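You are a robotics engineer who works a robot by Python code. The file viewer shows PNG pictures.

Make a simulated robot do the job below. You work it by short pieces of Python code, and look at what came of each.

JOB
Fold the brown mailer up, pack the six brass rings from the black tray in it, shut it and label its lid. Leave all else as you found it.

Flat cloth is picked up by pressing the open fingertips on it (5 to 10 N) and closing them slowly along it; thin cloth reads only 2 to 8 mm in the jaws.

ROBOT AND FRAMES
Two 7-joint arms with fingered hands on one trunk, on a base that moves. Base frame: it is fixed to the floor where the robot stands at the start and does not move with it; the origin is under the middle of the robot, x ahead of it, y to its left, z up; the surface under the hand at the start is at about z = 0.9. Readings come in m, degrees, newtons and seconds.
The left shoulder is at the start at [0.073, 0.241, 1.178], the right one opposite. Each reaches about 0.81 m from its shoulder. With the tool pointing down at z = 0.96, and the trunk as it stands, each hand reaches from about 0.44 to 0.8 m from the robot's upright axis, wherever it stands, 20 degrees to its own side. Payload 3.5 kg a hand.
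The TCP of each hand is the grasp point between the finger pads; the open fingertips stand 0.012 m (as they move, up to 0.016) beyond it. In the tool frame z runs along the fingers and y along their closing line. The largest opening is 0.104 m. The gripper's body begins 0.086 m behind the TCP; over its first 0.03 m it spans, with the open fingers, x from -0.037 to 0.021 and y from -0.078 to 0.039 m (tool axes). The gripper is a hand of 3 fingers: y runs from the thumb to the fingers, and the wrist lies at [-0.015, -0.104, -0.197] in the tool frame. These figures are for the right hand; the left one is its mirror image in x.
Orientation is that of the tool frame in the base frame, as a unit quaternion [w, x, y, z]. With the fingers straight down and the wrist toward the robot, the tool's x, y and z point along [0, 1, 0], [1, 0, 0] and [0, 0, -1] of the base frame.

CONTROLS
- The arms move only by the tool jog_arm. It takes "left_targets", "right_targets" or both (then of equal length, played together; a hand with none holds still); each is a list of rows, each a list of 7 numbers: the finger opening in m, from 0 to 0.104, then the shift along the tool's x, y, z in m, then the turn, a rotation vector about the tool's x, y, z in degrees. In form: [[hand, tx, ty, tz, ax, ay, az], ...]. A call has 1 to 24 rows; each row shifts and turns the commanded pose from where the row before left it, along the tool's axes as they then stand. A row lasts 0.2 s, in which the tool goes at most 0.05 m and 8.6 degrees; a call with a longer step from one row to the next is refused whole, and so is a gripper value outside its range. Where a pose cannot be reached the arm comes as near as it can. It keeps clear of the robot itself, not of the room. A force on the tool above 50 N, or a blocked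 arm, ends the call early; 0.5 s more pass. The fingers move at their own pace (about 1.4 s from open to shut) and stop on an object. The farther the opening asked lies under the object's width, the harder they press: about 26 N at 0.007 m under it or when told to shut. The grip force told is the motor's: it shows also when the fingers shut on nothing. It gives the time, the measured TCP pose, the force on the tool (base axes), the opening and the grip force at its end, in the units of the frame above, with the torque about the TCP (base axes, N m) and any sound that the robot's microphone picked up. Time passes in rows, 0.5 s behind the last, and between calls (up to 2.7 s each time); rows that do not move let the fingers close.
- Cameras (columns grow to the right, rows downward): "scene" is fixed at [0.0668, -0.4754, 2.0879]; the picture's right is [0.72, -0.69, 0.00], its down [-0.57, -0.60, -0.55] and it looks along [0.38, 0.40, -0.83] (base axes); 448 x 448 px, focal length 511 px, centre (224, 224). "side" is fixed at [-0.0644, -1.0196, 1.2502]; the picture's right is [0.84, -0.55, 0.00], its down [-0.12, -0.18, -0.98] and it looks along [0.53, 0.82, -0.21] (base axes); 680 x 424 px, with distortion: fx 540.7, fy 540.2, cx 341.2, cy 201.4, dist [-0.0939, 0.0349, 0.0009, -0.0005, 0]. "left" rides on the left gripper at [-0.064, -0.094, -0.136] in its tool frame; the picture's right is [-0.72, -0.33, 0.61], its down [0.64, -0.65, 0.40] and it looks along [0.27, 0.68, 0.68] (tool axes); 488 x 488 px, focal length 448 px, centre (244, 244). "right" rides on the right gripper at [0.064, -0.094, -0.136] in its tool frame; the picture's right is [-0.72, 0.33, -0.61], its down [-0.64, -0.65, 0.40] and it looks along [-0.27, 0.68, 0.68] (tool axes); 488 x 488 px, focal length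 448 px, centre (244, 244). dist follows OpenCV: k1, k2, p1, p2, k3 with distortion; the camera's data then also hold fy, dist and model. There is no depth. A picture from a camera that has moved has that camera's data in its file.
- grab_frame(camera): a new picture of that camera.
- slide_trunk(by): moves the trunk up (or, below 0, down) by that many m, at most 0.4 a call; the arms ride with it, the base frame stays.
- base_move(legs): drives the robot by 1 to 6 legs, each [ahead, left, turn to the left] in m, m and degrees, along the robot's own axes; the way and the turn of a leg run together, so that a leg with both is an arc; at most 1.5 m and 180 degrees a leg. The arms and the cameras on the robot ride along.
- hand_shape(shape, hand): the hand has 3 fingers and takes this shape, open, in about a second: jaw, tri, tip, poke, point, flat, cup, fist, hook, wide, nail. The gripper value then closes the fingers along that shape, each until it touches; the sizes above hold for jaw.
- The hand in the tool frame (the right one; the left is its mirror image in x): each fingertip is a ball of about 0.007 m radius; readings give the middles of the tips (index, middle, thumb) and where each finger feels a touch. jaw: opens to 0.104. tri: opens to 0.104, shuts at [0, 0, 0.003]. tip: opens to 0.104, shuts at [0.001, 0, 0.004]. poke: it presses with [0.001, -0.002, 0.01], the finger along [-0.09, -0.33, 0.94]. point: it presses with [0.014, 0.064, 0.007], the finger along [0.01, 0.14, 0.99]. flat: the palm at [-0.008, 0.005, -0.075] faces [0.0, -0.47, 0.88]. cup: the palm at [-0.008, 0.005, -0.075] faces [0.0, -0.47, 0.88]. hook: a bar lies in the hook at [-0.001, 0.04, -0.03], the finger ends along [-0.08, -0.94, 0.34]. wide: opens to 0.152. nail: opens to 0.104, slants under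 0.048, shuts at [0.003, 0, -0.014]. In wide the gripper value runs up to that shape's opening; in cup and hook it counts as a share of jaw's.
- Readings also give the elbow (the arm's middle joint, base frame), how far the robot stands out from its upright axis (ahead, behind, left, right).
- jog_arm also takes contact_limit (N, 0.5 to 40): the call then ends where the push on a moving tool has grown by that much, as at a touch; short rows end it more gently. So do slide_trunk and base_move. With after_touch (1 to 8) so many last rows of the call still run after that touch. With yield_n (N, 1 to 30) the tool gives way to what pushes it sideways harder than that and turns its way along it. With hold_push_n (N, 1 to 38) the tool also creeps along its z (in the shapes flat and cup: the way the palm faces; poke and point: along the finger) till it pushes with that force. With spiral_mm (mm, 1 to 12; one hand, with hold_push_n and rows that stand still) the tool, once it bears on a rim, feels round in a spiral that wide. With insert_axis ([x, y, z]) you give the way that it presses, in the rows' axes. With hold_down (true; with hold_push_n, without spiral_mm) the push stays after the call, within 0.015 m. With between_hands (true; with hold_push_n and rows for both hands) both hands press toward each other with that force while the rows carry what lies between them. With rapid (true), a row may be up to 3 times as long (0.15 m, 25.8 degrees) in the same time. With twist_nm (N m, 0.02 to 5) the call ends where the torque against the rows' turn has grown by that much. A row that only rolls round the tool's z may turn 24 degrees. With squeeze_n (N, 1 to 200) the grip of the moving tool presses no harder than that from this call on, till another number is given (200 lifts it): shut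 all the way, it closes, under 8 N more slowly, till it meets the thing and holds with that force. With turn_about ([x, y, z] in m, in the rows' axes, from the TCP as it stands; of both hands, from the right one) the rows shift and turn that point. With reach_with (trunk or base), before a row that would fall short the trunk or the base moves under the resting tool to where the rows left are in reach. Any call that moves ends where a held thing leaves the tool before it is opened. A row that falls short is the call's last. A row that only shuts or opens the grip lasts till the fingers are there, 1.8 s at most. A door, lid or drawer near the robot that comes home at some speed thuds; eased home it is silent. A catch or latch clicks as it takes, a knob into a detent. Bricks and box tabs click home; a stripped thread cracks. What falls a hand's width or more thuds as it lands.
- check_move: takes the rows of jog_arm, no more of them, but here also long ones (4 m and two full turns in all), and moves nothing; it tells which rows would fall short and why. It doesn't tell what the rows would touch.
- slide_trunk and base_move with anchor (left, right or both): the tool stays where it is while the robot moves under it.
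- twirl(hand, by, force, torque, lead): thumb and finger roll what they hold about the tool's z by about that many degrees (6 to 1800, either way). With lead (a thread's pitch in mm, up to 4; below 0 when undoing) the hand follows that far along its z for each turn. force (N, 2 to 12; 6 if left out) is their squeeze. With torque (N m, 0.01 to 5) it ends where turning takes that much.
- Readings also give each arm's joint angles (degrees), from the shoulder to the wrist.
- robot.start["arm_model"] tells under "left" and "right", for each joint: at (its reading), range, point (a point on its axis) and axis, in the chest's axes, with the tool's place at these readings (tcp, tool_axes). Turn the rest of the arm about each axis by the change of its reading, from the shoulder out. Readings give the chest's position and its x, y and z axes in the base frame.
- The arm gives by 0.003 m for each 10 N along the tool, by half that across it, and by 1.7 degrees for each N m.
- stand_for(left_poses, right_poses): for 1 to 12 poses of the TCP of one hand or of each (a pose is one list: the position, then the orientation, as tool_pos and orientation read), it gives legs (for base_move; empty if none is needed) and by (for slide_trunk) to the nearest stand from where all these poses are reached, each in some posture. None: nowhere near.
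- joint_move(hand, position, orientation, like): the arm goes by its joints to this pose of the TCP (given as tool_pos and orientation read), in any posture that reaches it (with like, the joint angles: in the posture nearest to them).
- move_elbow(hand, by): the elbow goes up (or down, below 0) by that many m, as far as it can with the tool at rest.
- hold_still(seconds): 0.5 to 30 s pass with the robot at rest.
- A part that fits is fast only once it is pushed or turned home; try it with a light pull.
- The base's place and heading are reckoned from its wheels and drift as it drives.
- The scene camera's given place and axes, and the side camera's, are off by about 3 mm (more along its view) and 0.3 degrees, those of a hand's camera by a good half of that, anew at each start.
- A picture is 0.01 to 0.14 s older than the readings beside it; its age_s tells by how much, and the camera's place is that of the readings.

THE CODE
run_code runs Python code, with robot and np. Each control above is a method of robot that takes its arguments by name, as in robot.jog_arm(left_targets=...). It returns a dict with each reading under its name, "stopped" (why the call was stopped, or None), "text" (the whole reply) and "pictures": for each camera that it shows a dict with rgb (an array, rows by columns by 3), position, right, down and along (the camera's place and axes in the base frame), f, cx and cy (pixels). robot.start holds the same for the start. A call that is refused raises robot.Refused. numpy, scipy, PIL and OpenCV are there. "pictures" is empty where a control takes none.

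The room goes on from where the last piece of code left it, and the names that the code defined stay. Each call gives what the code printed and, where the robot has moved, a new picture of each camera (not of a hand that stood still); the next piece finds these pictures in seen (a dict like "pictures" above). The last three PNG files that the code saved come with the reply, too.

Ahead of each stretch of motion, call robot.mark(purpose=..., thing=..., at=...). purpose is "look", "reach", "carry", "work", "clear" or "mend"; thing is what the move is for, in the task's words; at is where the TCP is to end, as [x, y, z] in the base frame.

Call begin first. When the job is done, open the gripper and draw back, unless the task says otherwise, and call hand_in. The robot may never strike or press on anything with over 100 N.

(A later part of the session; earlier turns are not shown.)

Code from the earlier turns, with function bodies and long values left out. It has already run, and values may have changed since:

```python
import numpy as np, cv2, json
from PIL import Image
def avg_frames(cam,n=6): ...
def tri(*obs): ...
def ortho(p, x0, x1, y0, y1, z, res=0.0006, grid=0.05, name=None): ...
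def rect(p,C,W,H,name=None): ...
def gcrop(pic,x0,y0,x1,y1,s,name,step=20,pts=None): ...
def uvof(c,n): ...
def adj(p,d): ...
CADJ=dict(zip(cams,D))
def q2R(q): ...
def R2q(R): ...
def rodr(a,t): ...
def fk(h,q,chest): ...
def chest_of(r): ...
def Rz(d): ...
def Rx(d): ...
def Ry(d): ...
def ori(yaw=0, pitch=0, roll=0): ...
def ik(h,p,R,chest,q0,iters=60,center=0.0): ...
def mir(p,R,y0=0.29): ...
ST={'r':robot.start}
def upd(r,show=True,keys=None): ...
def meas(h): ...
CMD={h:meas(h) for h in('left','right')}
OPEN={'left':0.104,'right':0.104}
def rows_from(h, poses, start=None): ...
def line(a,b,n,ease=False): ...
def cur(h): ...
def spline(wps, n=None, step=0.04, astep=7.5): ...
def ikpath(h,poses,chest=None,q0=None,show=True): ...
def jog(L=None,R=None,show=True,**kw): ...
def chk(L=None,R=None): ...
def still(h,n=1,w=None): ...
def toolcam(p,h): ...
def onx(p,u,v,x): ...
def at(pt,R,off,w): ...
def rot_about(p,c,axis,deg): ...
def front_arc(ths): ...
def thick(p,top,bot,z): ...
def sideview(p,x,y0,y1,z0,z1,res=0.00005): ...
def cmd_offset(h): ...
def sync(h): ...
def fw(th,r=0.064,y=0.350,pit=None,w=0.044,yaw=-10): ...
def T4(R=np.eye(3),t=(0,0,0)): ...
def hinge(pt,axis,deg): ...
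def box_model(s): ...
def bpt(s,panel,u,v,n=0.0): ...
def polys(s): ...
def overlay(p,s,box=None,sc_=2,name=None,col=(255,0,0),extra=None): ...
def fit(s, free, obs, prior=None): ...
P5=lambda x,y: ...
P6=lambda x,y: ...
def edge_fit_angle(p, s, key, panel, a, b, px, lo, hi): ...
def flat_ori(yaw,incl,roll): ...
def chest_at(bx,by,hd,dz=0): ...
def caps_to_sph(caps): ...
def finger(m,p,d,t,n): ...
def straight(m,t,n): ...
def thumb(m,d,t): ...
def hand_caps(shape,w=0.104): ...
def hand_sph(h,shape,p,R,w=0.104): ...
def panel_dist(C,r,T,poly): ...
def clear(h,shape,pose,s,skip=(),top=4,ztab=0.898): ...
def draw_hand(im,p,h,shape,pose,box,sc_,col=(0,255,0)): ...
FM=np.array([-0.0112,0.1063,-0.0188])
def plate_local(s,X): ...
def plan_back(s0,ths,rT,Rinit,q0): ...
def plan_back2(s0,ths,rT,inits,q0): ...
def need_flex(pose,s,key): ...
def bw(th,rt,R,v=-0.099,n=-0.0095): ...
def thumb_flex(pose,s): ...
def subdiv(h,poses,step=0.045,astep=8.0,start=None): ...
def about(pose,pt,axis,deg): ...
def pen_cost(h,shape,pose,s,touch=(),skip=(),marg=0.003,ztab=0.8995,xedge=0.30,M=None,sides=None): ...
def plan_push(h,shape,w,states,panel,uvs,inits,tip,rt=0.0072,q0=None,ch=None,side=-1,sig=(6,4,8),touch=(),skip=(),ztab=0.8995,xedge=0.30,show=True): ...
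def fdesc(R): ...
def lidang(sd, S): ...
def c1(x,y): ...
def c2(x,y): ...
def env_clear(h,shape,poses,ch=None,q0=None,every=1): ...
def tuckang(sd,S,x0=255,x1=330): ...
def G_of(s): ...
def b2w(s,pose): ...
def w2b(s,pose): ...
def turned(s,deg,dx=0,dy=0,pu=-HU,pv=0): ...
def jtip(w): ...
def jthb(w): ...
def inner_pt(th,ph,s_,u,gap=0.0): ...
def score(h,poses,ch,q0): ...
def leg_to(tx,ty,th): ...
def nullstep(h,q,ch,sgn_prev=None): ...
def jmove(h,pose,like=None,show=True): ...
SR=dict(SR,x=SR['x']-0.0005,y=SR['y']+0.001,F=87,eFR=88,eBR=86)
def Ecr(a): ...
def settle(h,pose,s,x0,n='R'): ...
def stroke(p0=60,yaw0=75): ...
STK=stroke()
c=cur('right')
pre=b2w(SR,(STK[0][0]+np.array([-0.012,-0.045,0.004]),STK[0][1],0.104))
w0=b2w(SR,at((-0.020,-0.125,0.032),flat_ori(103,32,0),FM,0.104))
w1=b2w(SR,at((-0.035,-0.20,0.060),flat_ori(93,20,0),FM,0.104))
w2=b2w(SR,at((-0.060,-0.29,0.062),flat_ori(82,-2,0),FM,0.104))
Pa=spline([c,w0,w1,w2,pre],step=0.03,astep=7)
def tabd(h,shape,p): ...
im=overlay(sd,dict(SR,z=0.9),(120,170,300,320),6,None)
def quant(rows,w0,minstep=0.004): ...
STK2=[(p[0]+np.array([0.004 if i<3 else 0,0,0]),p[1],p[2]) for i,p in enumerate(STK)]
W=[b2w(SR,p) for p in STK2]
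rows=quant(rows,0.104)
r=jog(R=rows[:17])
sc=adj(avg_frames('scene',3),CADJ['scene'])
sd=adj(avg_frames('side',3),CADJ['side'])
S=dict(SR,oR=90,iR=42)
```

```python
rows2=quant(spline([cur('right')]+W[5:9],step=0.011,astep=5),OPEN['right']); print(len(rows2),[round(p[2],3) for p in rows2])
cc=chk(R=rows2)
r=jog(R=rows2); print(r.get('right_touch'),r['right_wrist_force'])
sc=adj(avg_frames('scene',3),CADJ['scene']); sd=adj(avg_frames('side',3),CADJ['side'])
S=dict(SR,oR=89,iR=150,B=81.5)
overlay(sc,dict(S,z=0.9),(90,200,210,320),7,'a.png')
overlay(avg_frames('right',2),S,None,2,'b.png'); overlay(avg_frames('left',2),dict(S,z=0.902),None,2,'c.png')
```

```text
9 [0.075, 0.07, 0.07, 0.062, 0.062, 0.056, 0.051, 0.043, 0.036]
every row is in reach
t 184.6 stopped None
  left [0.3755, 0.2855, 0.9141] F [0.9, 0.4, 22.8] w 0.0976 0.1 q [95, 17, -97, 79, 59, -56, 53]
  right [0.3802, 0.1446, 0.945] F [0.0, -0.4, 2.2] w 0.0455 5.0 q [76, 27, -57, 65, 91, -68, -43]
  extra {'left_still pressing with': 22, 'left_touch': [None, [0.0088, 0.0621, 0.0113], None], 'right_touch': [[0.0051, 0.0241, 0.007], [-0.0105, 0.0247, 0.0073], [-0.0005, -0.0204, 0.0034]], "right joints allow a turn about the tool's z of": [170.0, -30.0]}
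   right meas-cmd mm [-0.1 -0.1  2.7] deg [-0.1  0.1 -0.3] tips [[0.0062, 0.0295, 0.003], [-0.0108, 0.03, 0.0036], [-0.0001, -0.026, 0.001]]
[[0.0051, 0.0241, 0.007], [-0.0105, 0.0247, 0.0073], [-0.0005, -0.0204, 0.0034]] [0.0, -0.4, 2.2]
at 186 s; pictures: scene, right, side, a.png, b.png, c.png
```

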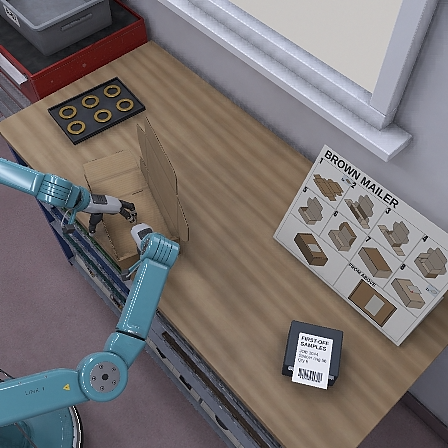

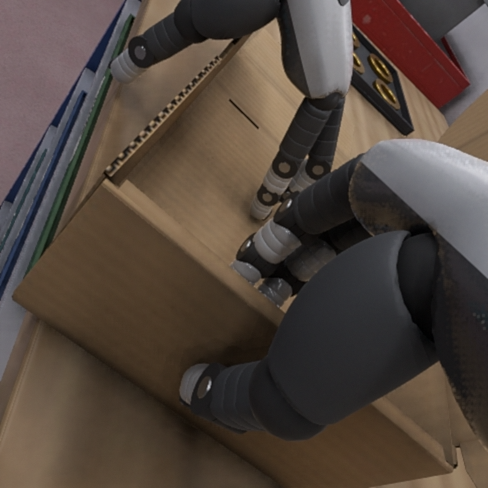

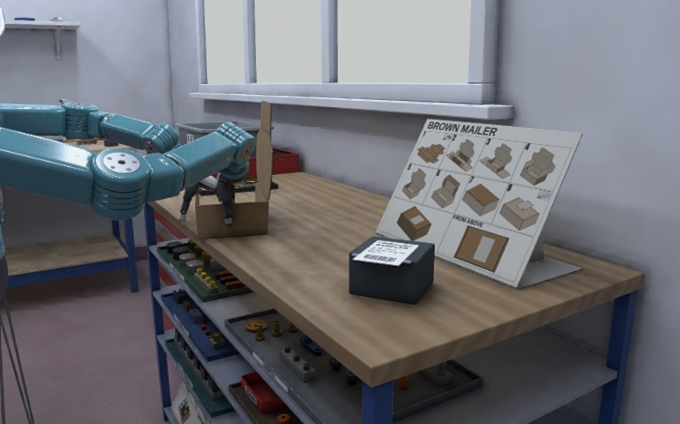

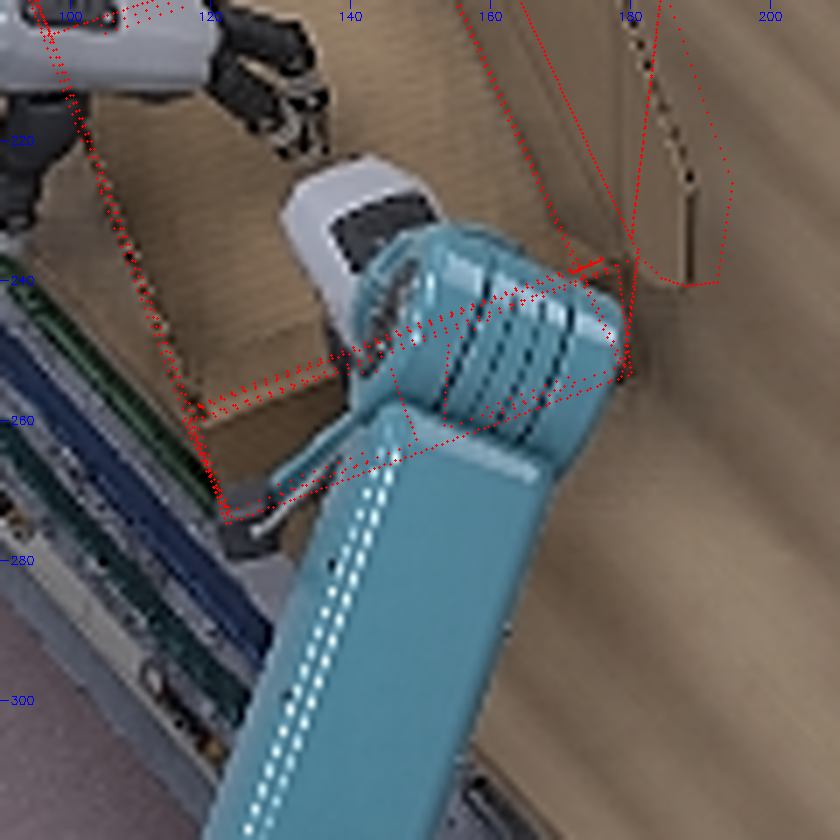

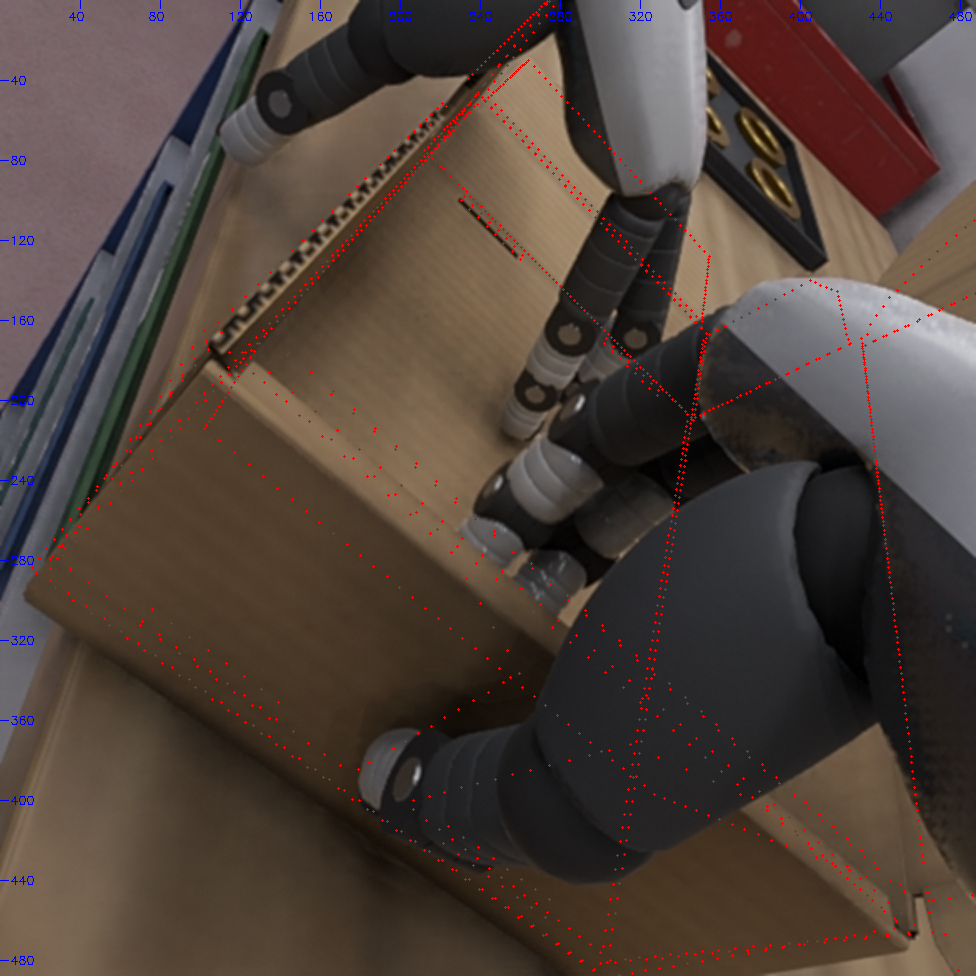

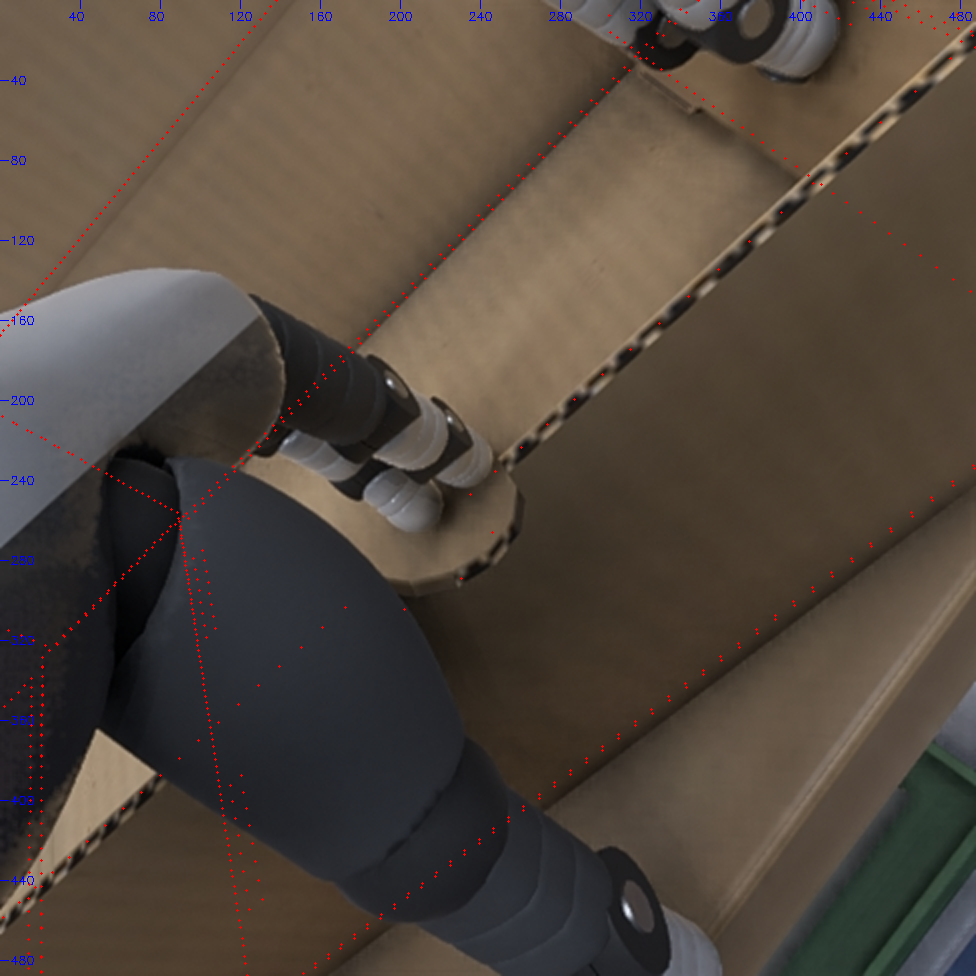

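```python
end=b2w(SR,(np.array([-0.010,-0.1205,0.028]),ori(90,0),0.0))
c=cur('right'); P=line(c,end,5)
P=[(p[0],p[1],w) for p,w in zip(P,[0.029,0.021,0.013,0.006,0.0])]+[end]*3
r=jog(R=P); print(r.get('right_touch'),r['right_wrist_force']); print([l for l in r['text'].split('\n') if 'sound' in l.lower() or 'click' in l.lower() or 'heard' in l.lower()])
sc=adj(avg_frames('scene',3),CADJ['scene'])
S=dict(SR,oR=90,iR=180,B=87)
overlay(sc,dict(S,z=0.9),(90,200,210,320),7,'a.png')
Image.fromarray(np.hstack([avg_frames('left',2)['rgb'],avg_frames('right',2)['rgb']]).astype(np.uint8)).resize((1464,732)).save('b.png')
```

```text
t 190.2 stopped None
  left [0.375, 0.2855, 0.9139] F [0.9, -0.1, 20.5] w 0.0976 0.0 q [95, 17, -97, 79, 59, -56, 53]
  right [0.377, 0.1331, 0.9397] F [0.7, 1.6, 12.1] w 0.024 26.6 q [79, 27, -61, 64, 90, -70, -42]
  extra {'left_mean force': [1.47, -0.04, 21.26], 'left_still pressing with': 22, 'left_touch': [None, [0.0085, 0.062, 0.0108], None], 'right_mean force': [1.8, 2.54, 12.05], 'right_touch': [[0.0067, 0.0127, 0.0035], [-0.0127, 0.0133, 0.0058], [0.0008, -0.0106, 0.0005]], "right joints allow a turn about the tool's z of": [160.0, -30.0]}
   right meas-cmd mm [1.  0.4 9.2] deg [ 0.7 -0.7 -0. ] tips [[0.0057, 0.017, 0.0031], [-0.0106, 0.0179, 0.0018], [0.0005, -0.0152, 0.0014]]
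   (cmd reset to measured)
[[0.0067, 0.0127, 0.0035], [-0.0127, 0.0133, 0.0058], [0.0008, -0.0106, 0.0005]] [0.7, 1.6, 12.1]
[]
at 191 s; pictures: scene, right, side, a.png, b.png
```

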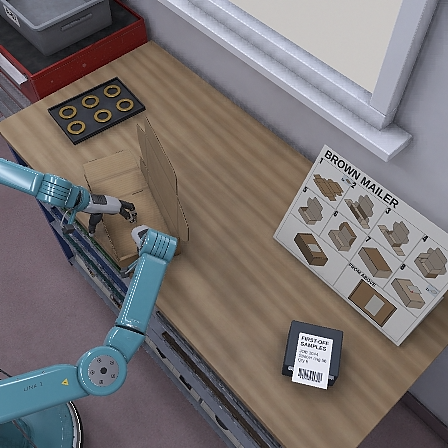

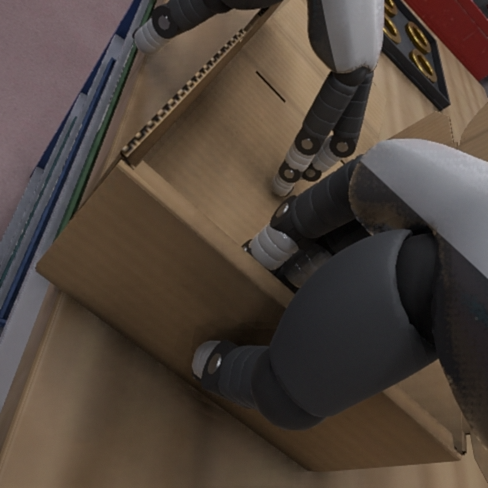

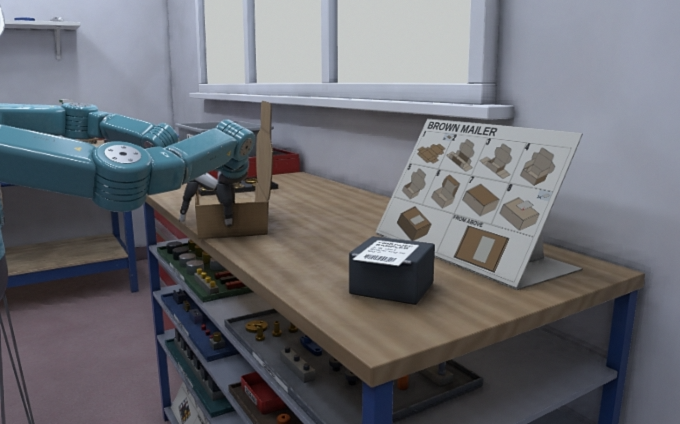

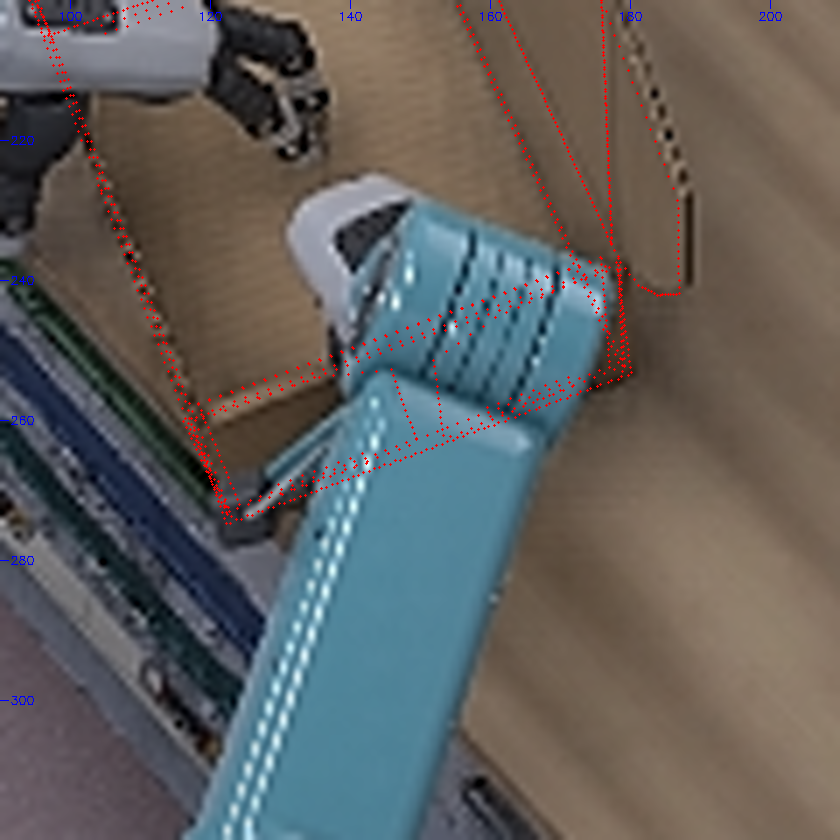

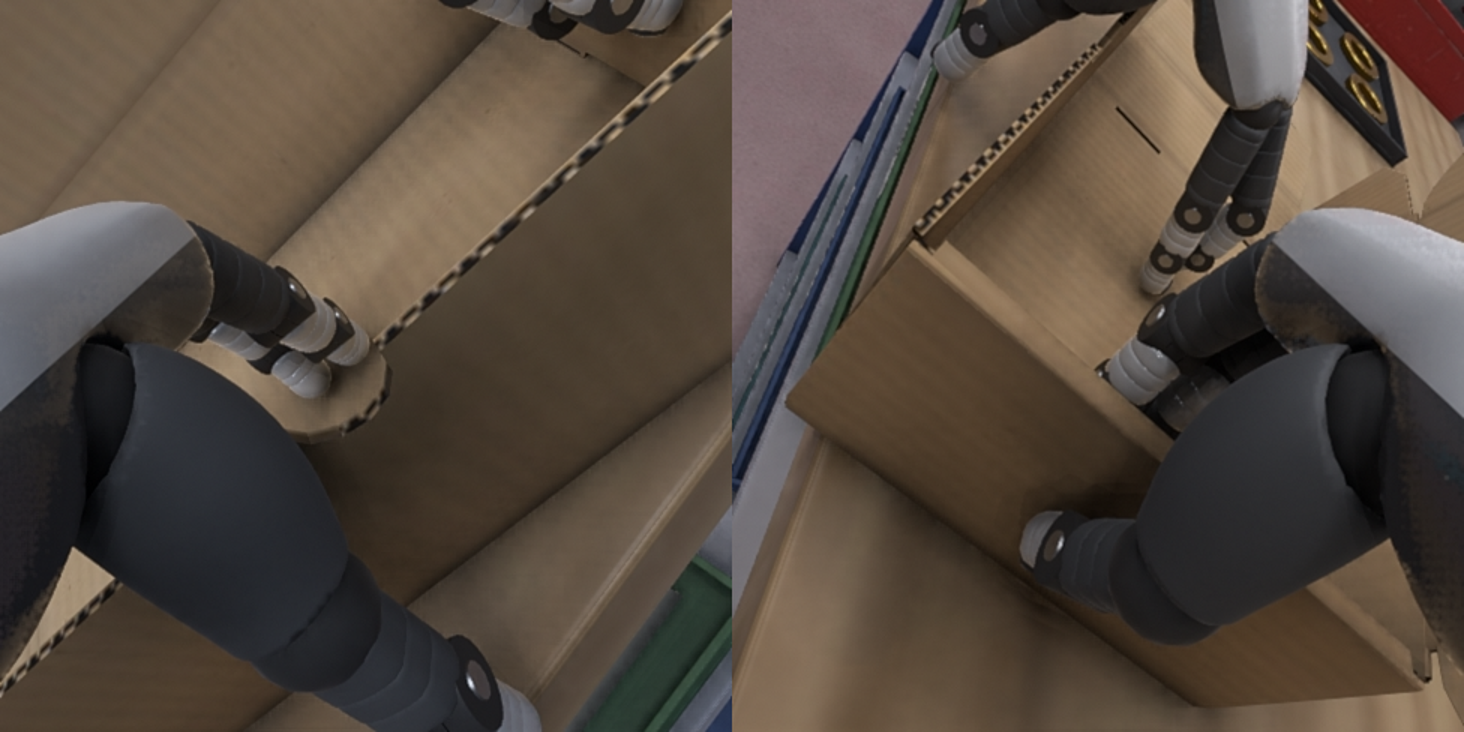

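```python
pl=avg_frames('left',4); pr=avg_frames('right',4)
S=dict(SR,oR=87,iR=165,B=86.5,z=0.902)
overlay(pl,S,(300,0,488,110),5,'a.png'); overlay(pr,dict(S,z=0.9025),(20,100,300,340),4,'b.png'); gcrop(pr,380,380,488,488,8,'c.png',step=20)
print(CMD['right'][0], cmd_offset('right'))
p,R=meas('right'); G=G_of(SR)
for t in ST['r']['right_touch']: print(np.round(G[:3,:3].T@(p+R@np.array(t)-G[:3,3]),4))
```

```text
[0.377  0.1331 0.9397] [-0.0013 -0.0005 -0.009 ]
[-0.0158 -0.107   0.0338]
[ 0.0036 -0.1064  0.0317]
[-0.01   -0.1303  0.0365]
at 194 s; pictures: scene, side, a.png, b.png, c.png
```

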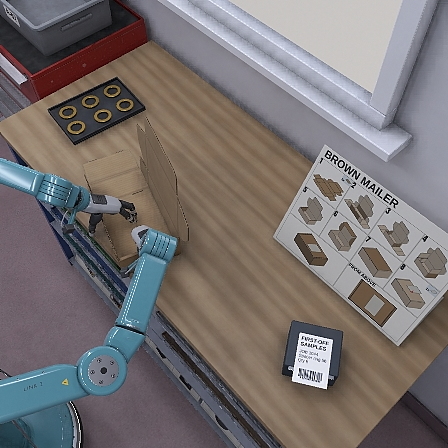

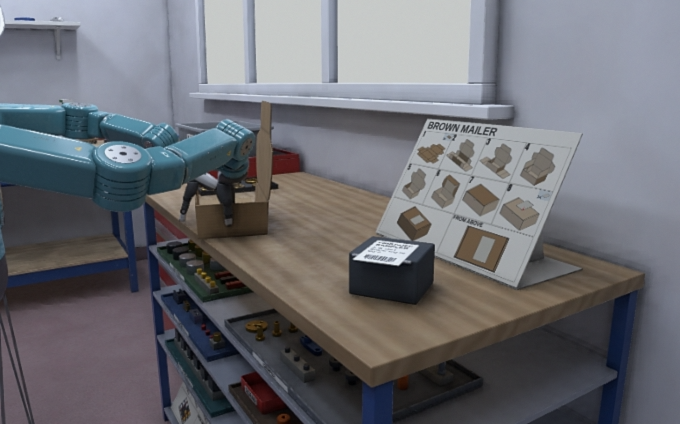

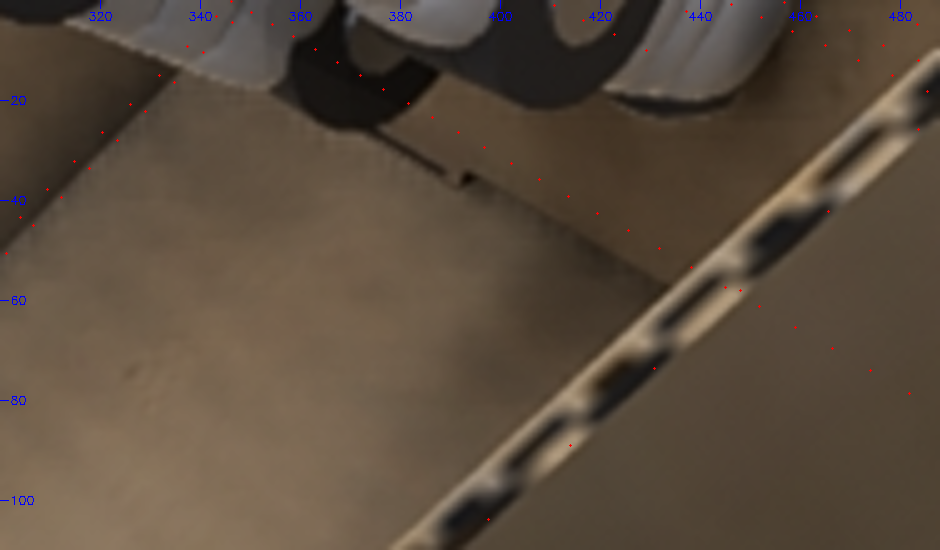

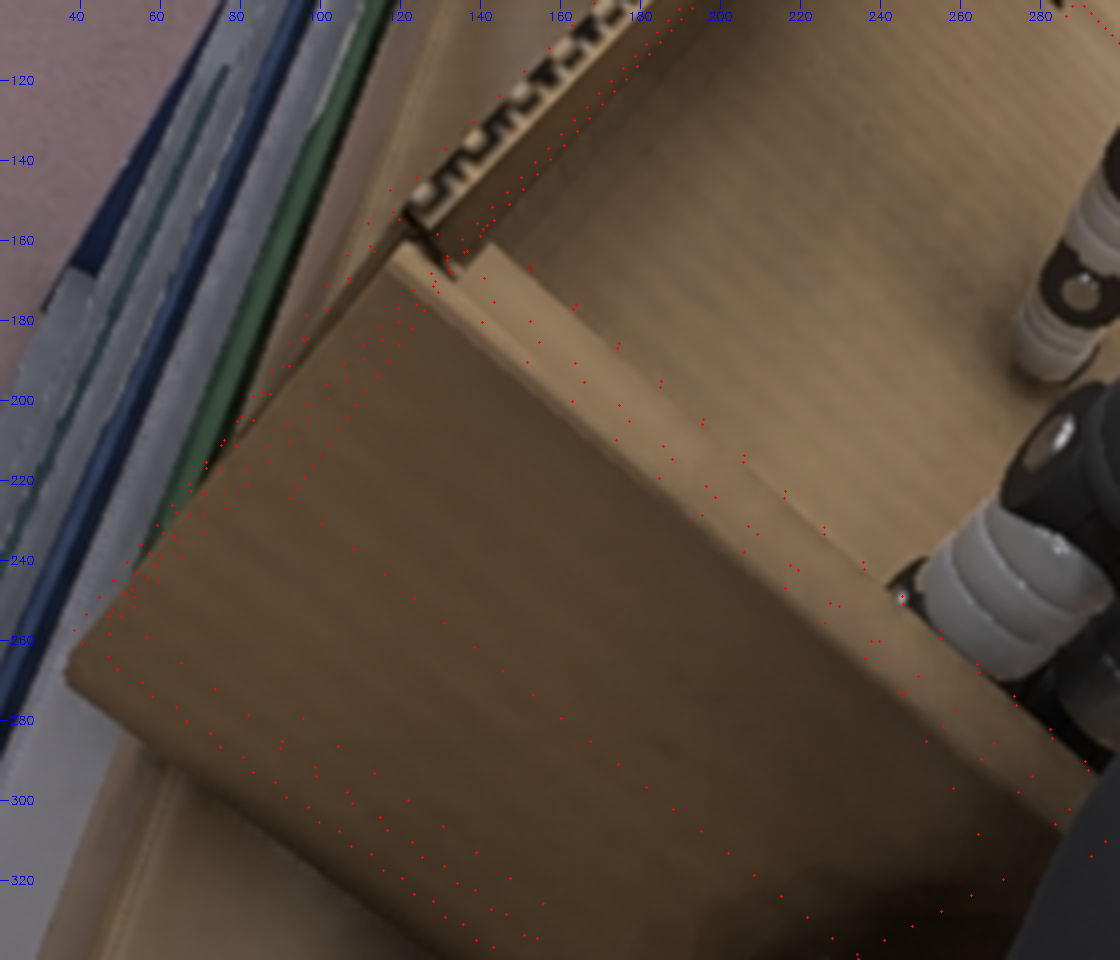

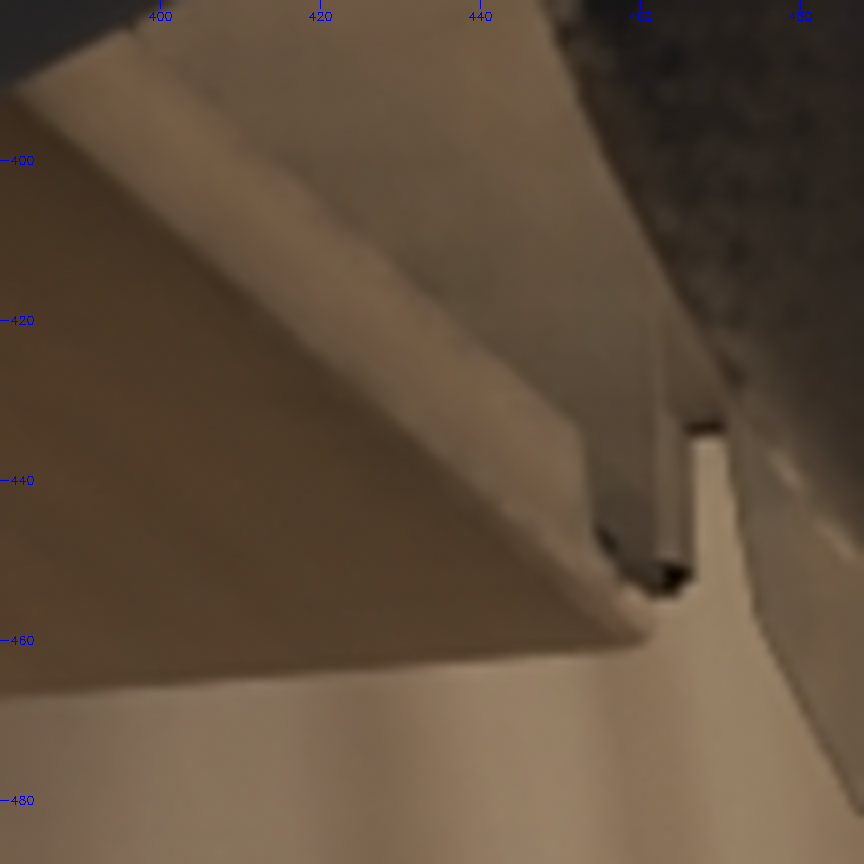

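```python
def sounds(r): return {k:v for k,v in r.items() if 'sound' in k.lower() or 'hear' in k.lower() or 'micro' in k.lower()}
c=(end[0],end[1],0.0); CMD['right']=(end[0],end[1])
up=(end[0]+np.array([0,0,0.011]),end[1],0.0)
r=jog(R=line(c,up,4)+[up]*3); print(r.get('right_touch'),r['right_mean force'],sounds(r)); print(r['text'][-600:])
```

```text
t 197.8 stopped None
  left [0.3772, 0.2857, 0.9147] F [1.1, 0.7, 22.1] w 0.0968 0.0 q [95, 17, -97, 79, 59, -56, 53]
  right [0.3761, 0.1339, 0.9404] F [2.2, 2.3, 0.3] w 0.0228 26.4 q [80, 27, -61, 64, 90, -71, -41]
  extra {'left_mean force': [2.34, -0.29, 21.53], 'left_still pressing with': 22, 'left_touch': [None, [0.0091, 0.0604, 0.0108], None], 'right_mean force': [1.37, 2.59, -0.01], 'right_touch': [[0.0059, 0.0134, 0.0043], [-0.0122, 0.0132, 0.0053], [-0.0007, -0.0097, 0.002]], "right joints allow a turn about the tool's z of": [160.0, -30.0]}
   right meas-cmd mm [ 0.1  1.2 -1.1] deg [ 0.2 -0.   0.1] tips [[0.0057, 0.017, 0.0031], [-0.0109, 0.0175, 0.0012], [0.0001, -0.0134, 0.0023]]
[[0.0059, 0.0134, 0.0043], [-0.0122, 0.0132, 0.0053], [-0.0007, -0.0097, 0.002]] [1.37, 2.59, -0.01] {}
[0.0057, 0.017, 0.0031], [-0.0109, 0.0175, 0.0012], [0.0001, -0.0134, 0.0023]]
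right_touch: [[0.0059, 0.0134, 0.0043], [-0.0122, 0.0132, 0.0053], [-0.0007, -0.0097, 0.002]]
right_joint angles: [79.6, 26.7, -61.3, 64.2, 89.8, -71.1, -41.2]
right_elbow: [0.1068, -0.09, 1.1035]
right joints allow a turn about the tool's z of: [160.0, -30.0]
trunk travel left (down, up): [-0.276, 0.478]
robot x, y, heading: [-0.234, 0.2636, -0.1]
stands out: [0.691, 0.24, 0.368, 0.43]
chest position: [-0.1828, 0.2643, 1.1829]
chest axes: [[0.9892, -0.003, -0.1462], [0.003, 1.0, -0.0001], [0.1462, -0.0003, 0.9893]]
at 198 s; pictures: scene, side
```

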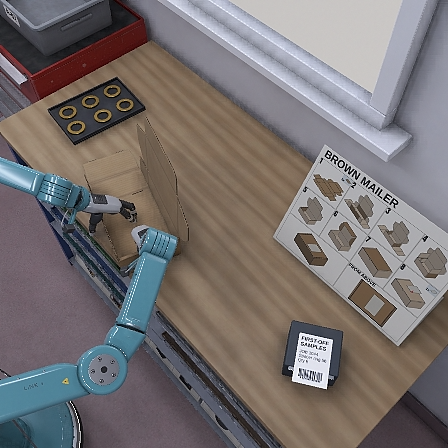

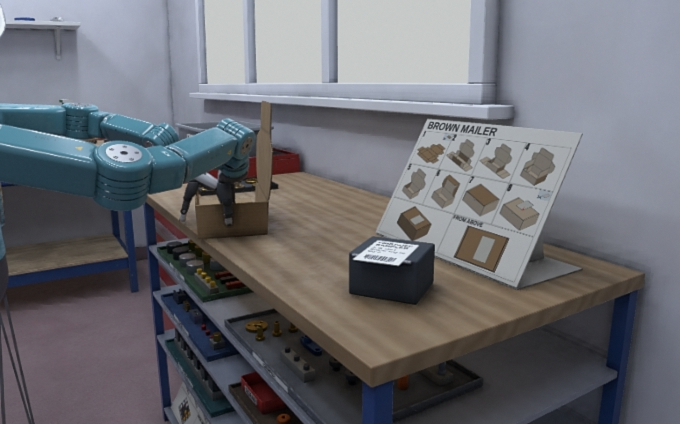

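```python
c=cur('right'); G=G_of(SR); ub,vb=G[:3,0],G[:3,1]
tp=c[0]-0.011*vb-np.array([0,0,0.002])
q=about(c,tp,ub,10); q=(q[0]+0.003*vb,q[1],0.0)
print(np.round(q[1]@np.array([0,1,0]),3))
r=jog(R=line(c,q,5)+[q]*3); print(r.get('right_touch'),r['right_mean force'],sounds(r))
pl=avg_frames('left',3); pr=avg_frames('right',3)
gcrop(pl,300,0,488,110,5,'a.png'); gcrop(pr,0,100,300,340,3,'b.png')
```

```text
[0.334 0.927 0.174]
t 201.9 stopped None
  left [0.3761, 0.2851, 0.9151] F [0.7, 1.3, 22.2] w 0.0976 0.1 q [95, 17, -97, 79, 59, -56, 53]
  right [0.3754, 0.133, 0.942] F [-2.6, -5.1, -0.4] w 0.0158 25.9 q [74, 30, -56, 68, 94, -66, -46]
  extra {'left_mean force': [0.08, 1.32, 22.82], 'left_still pressing with': 22, 'left_touch': [None, [0.0091, 0.0611, 0.0115], None], 'right_mean force': [-2.49, -4.07, -0.06], 'right_touch': [[0.0055, 0.0068, 0.0015], [-0.012, 0.0075, 0.0013], [0.0003, -0.0085, 0.0037]], "right joints allow a turn about the tool's z of": [180.0, -30.0]}
   right meas-cmd mm [-1.4 -2.  -1.4] deg [-0.6  0.1 -0.1] tips [[0.0044, 0.0107, 0.0021], [-0.0104, 0.0123, 0.0015], [0.0001, -0.013, 0.0022]]
[[0.0055, 0.0068, 0.0015], [-0.012, 0.0075, 0.0013], [0.0003, -0.0085, 0.0037]] [-2.49, -4.07, -0.06] {}
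at 202 s; pictures: scene, right, side, a.png, b.png
```

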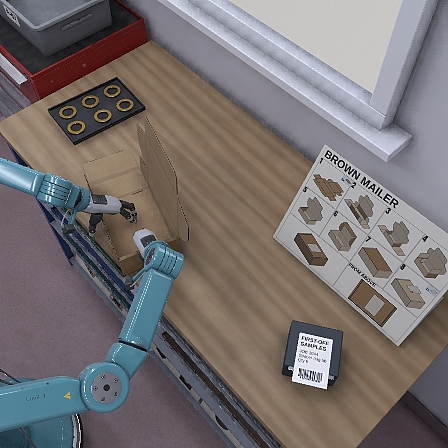

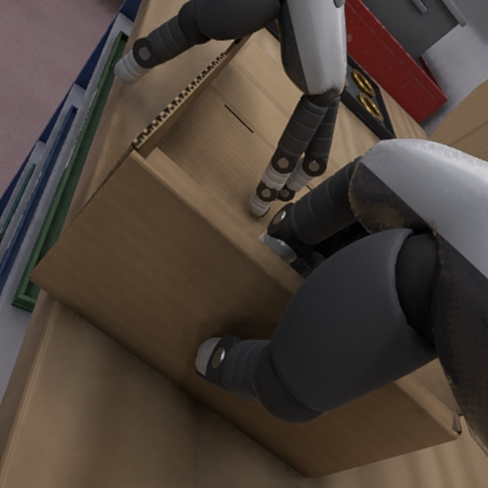

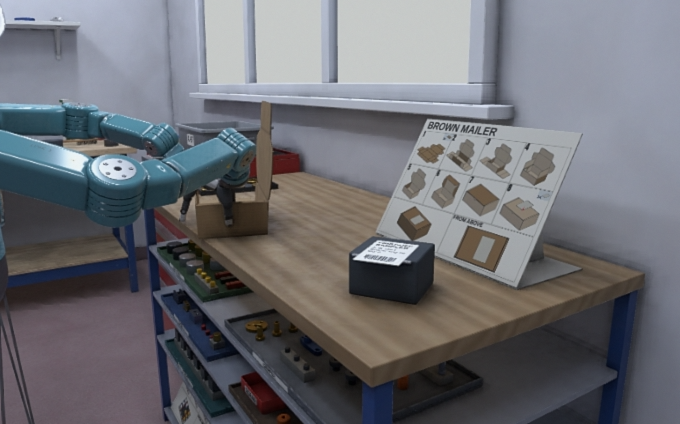

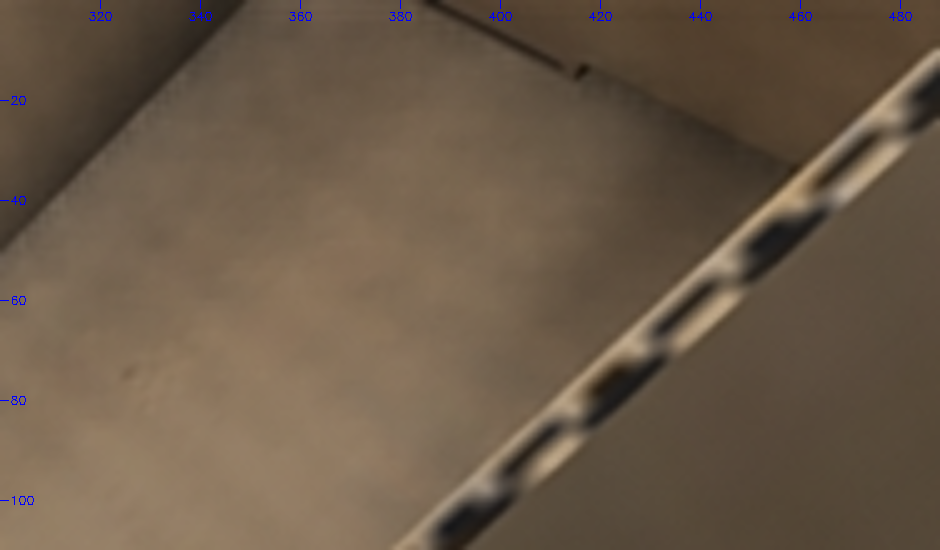

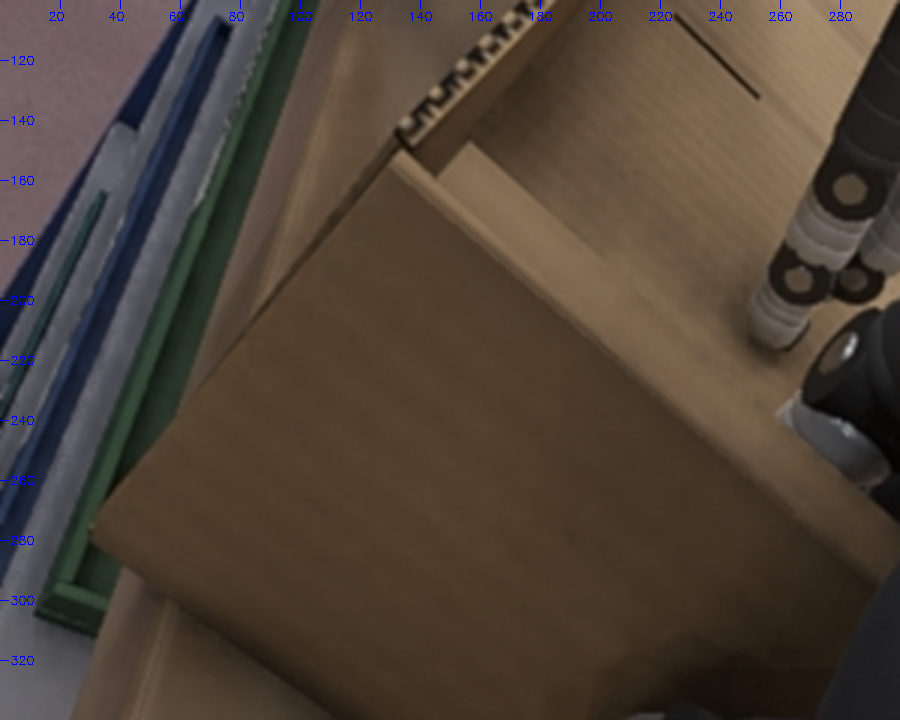

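```python
c=cur('right'); tp=c[0]-0.008*vb-np.array([0,0,0.003])
q=about(c,tp,ub,8); q=(q[0]-0.0045*vb+np.array([0,0,0.001]),q[1],0.0)
r=jog(R=line(c,q,5)+[q]*3); print(r.get('right_touch'),r['right_mean force'],sounds(r))
pl=avg_frames('left',3); pr=avg_frames('right',3)
gcrop(pl,300,0,488,110,5,'a.png'); gcrop(pr,0,100,300,340,3,'b.png')
```

```text
t 206.4 stopped None
  left [0.3763, 0.2855, 0.9149] F [-0.9, 2.0, 23.0] w 0.0982 0.0 q [95, 17, -97, 79, 59, -56, 53]
  right [0.3742, 0.1289, 0.942] F [0.5, -2.6, -3.0] w 0.0101 26.0 q [69, 33, -51, 70, 99, -62, -51]
  extra {'left_mean force': [-0.43, 1.85, 23.08], 'left_still pressing with': 22, 'left_touch': [None, [0.0085, 0.0621, 0.0106], [-0.0096, -0.0234, -0.066]], 'right_mean force': [0.04, -2.58, -2.78], 'right_touch': [[0.0064, 0.0041, 0.0021], [-0.0106, 0.005, 0.0002], [-0.0001, -0.006, 0.0032]], "right joints allow a turn about the tool's z of": [190.0, -40.0]}
   right meas-cmd mm [-0.9 -1.4 -3.5] deg [-0.5  0.1 -0. ] tips [[0.0058, 0.0088, 0.0022], [-0.0114, 0.0097, 0.0008], [0.0005, -0.0098, 0.0021]]
[[0.0064, 0.0041, 0.0021], [-0.0106, 0.005, 0.0002], [-0.0001, -0.006, 0.0032]] [0.04, -2.58, -2.78] {}
at 206 s; pictures: scene, right, side, a.png, b.png
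```

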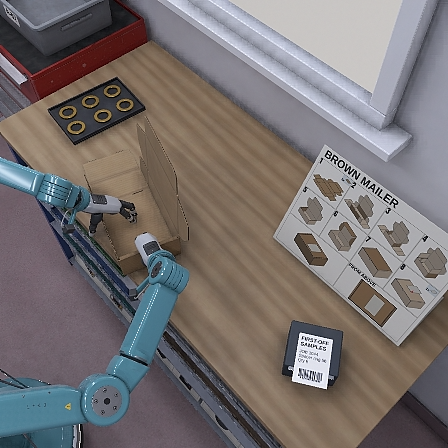

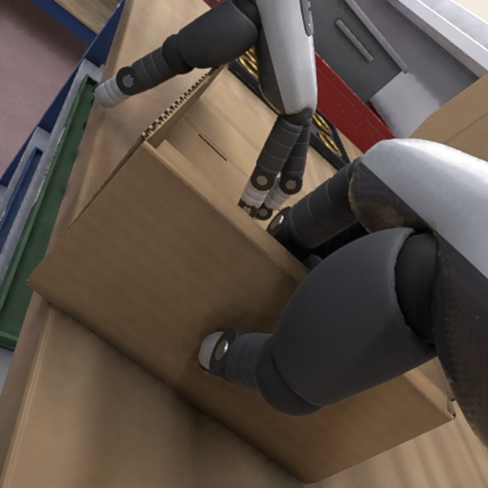

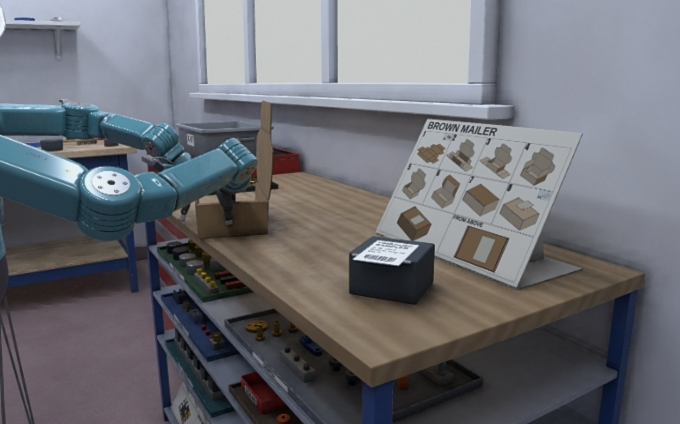

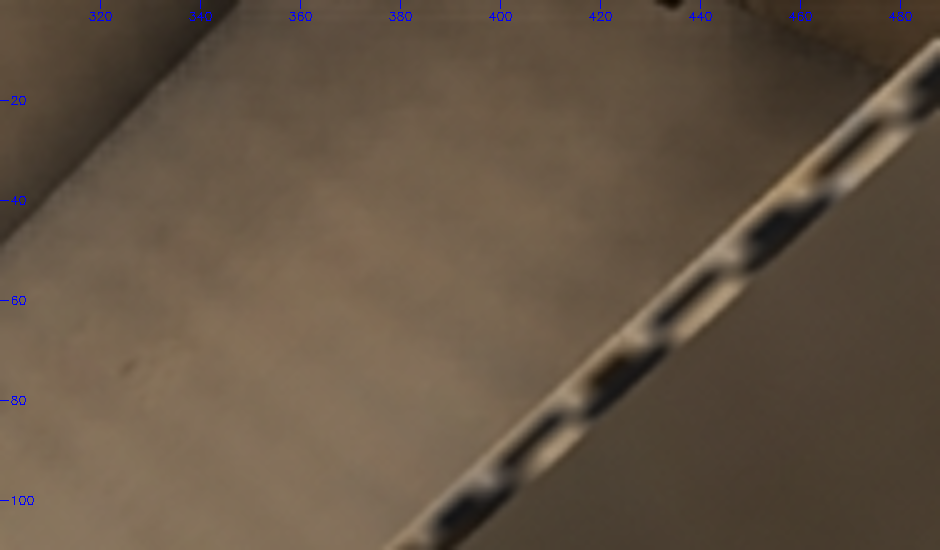

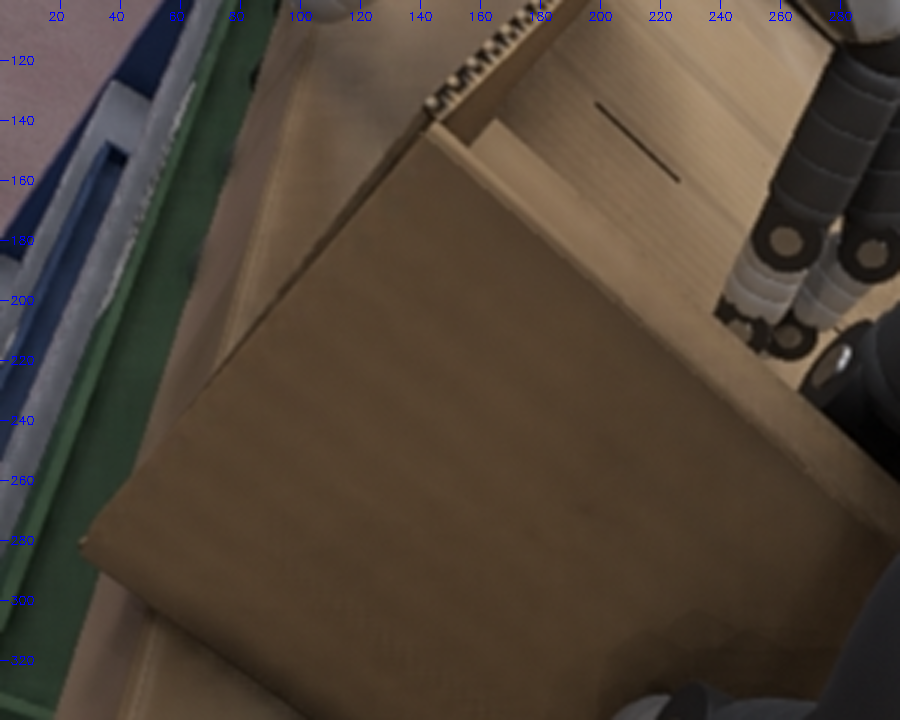

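```python
c=cur('right'); tp=c[0]-0.006*vb-np.array([0,0,0.004])
q=about(c,tp,ub,4); q=(q[0]-0.004*vb+np.array([0,0,-0.0005]),q[1],0.0)
r=jog(R=line(c,q,4)+[q]*3); print(r.get('right_touch'),r['right_mean force'],sounds(r)); print([k for k in r.keys() if k not in robot.start])
pl=avg_frames('left',3); pr=avg_frames('right',3)
gcrop(pl,300,0,488,110,5,'a.png'); gcrop(pr,0,100,300,340,3,'b.png')
```

```text
t 208.0 stopped None
  left [0.3763, 0.2855, 0.9152] F [-0.9, 1.1, 23.8] w 0.0976 0.1 q [95, 17, -97, 79, 59, -56, 53]
  right [0.3728, 0.128, 0.9426] F [1.0, 2.1, -2.8] w 0.0098 25.6 q [66, 34, -48, 70, 102, -61, -55]
  extra {'left_mean force': [-1.07, 1.01, 22.71], 'left_still pressing with': 22, 'left_touch': [None, [0.0086, 0.0615, 0.0107], None], 'right_mean force': [2.04, 2.09, -3.28], 'right_touch': [[0.0067, 0.0053, 0.0024], [-0.0093, 0.0068, 0.0005], [-0.0003, -0.0051, 0.0029]], "right joints allow a turn about the tool's z of": [200.0, -40.0]}
   right meas-cmd mm [-0.8  1.7 -2.8] deg [-0.3  0.4  0.2] tips [[0.0068, 0.0097, 0.003], [-0.0096, 0.0106, 0.0017], [0.0002, -0.0093, 0.0025]]
[[0.0067, 0.0053, 0.0024], [-0.0093, 0.0068, 0.0005], [-0.0003, -0.0051, 0.0029]] [2.04, 2.09, -3.28] {}
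['left_mean force', 'left_still pressing with', 'left_touch', 'right_mean force', 'right_touch', "right joints allow a turn about the tool's z of"]
at 208 s; pictures: scene, right, side, a.png, b.png
```

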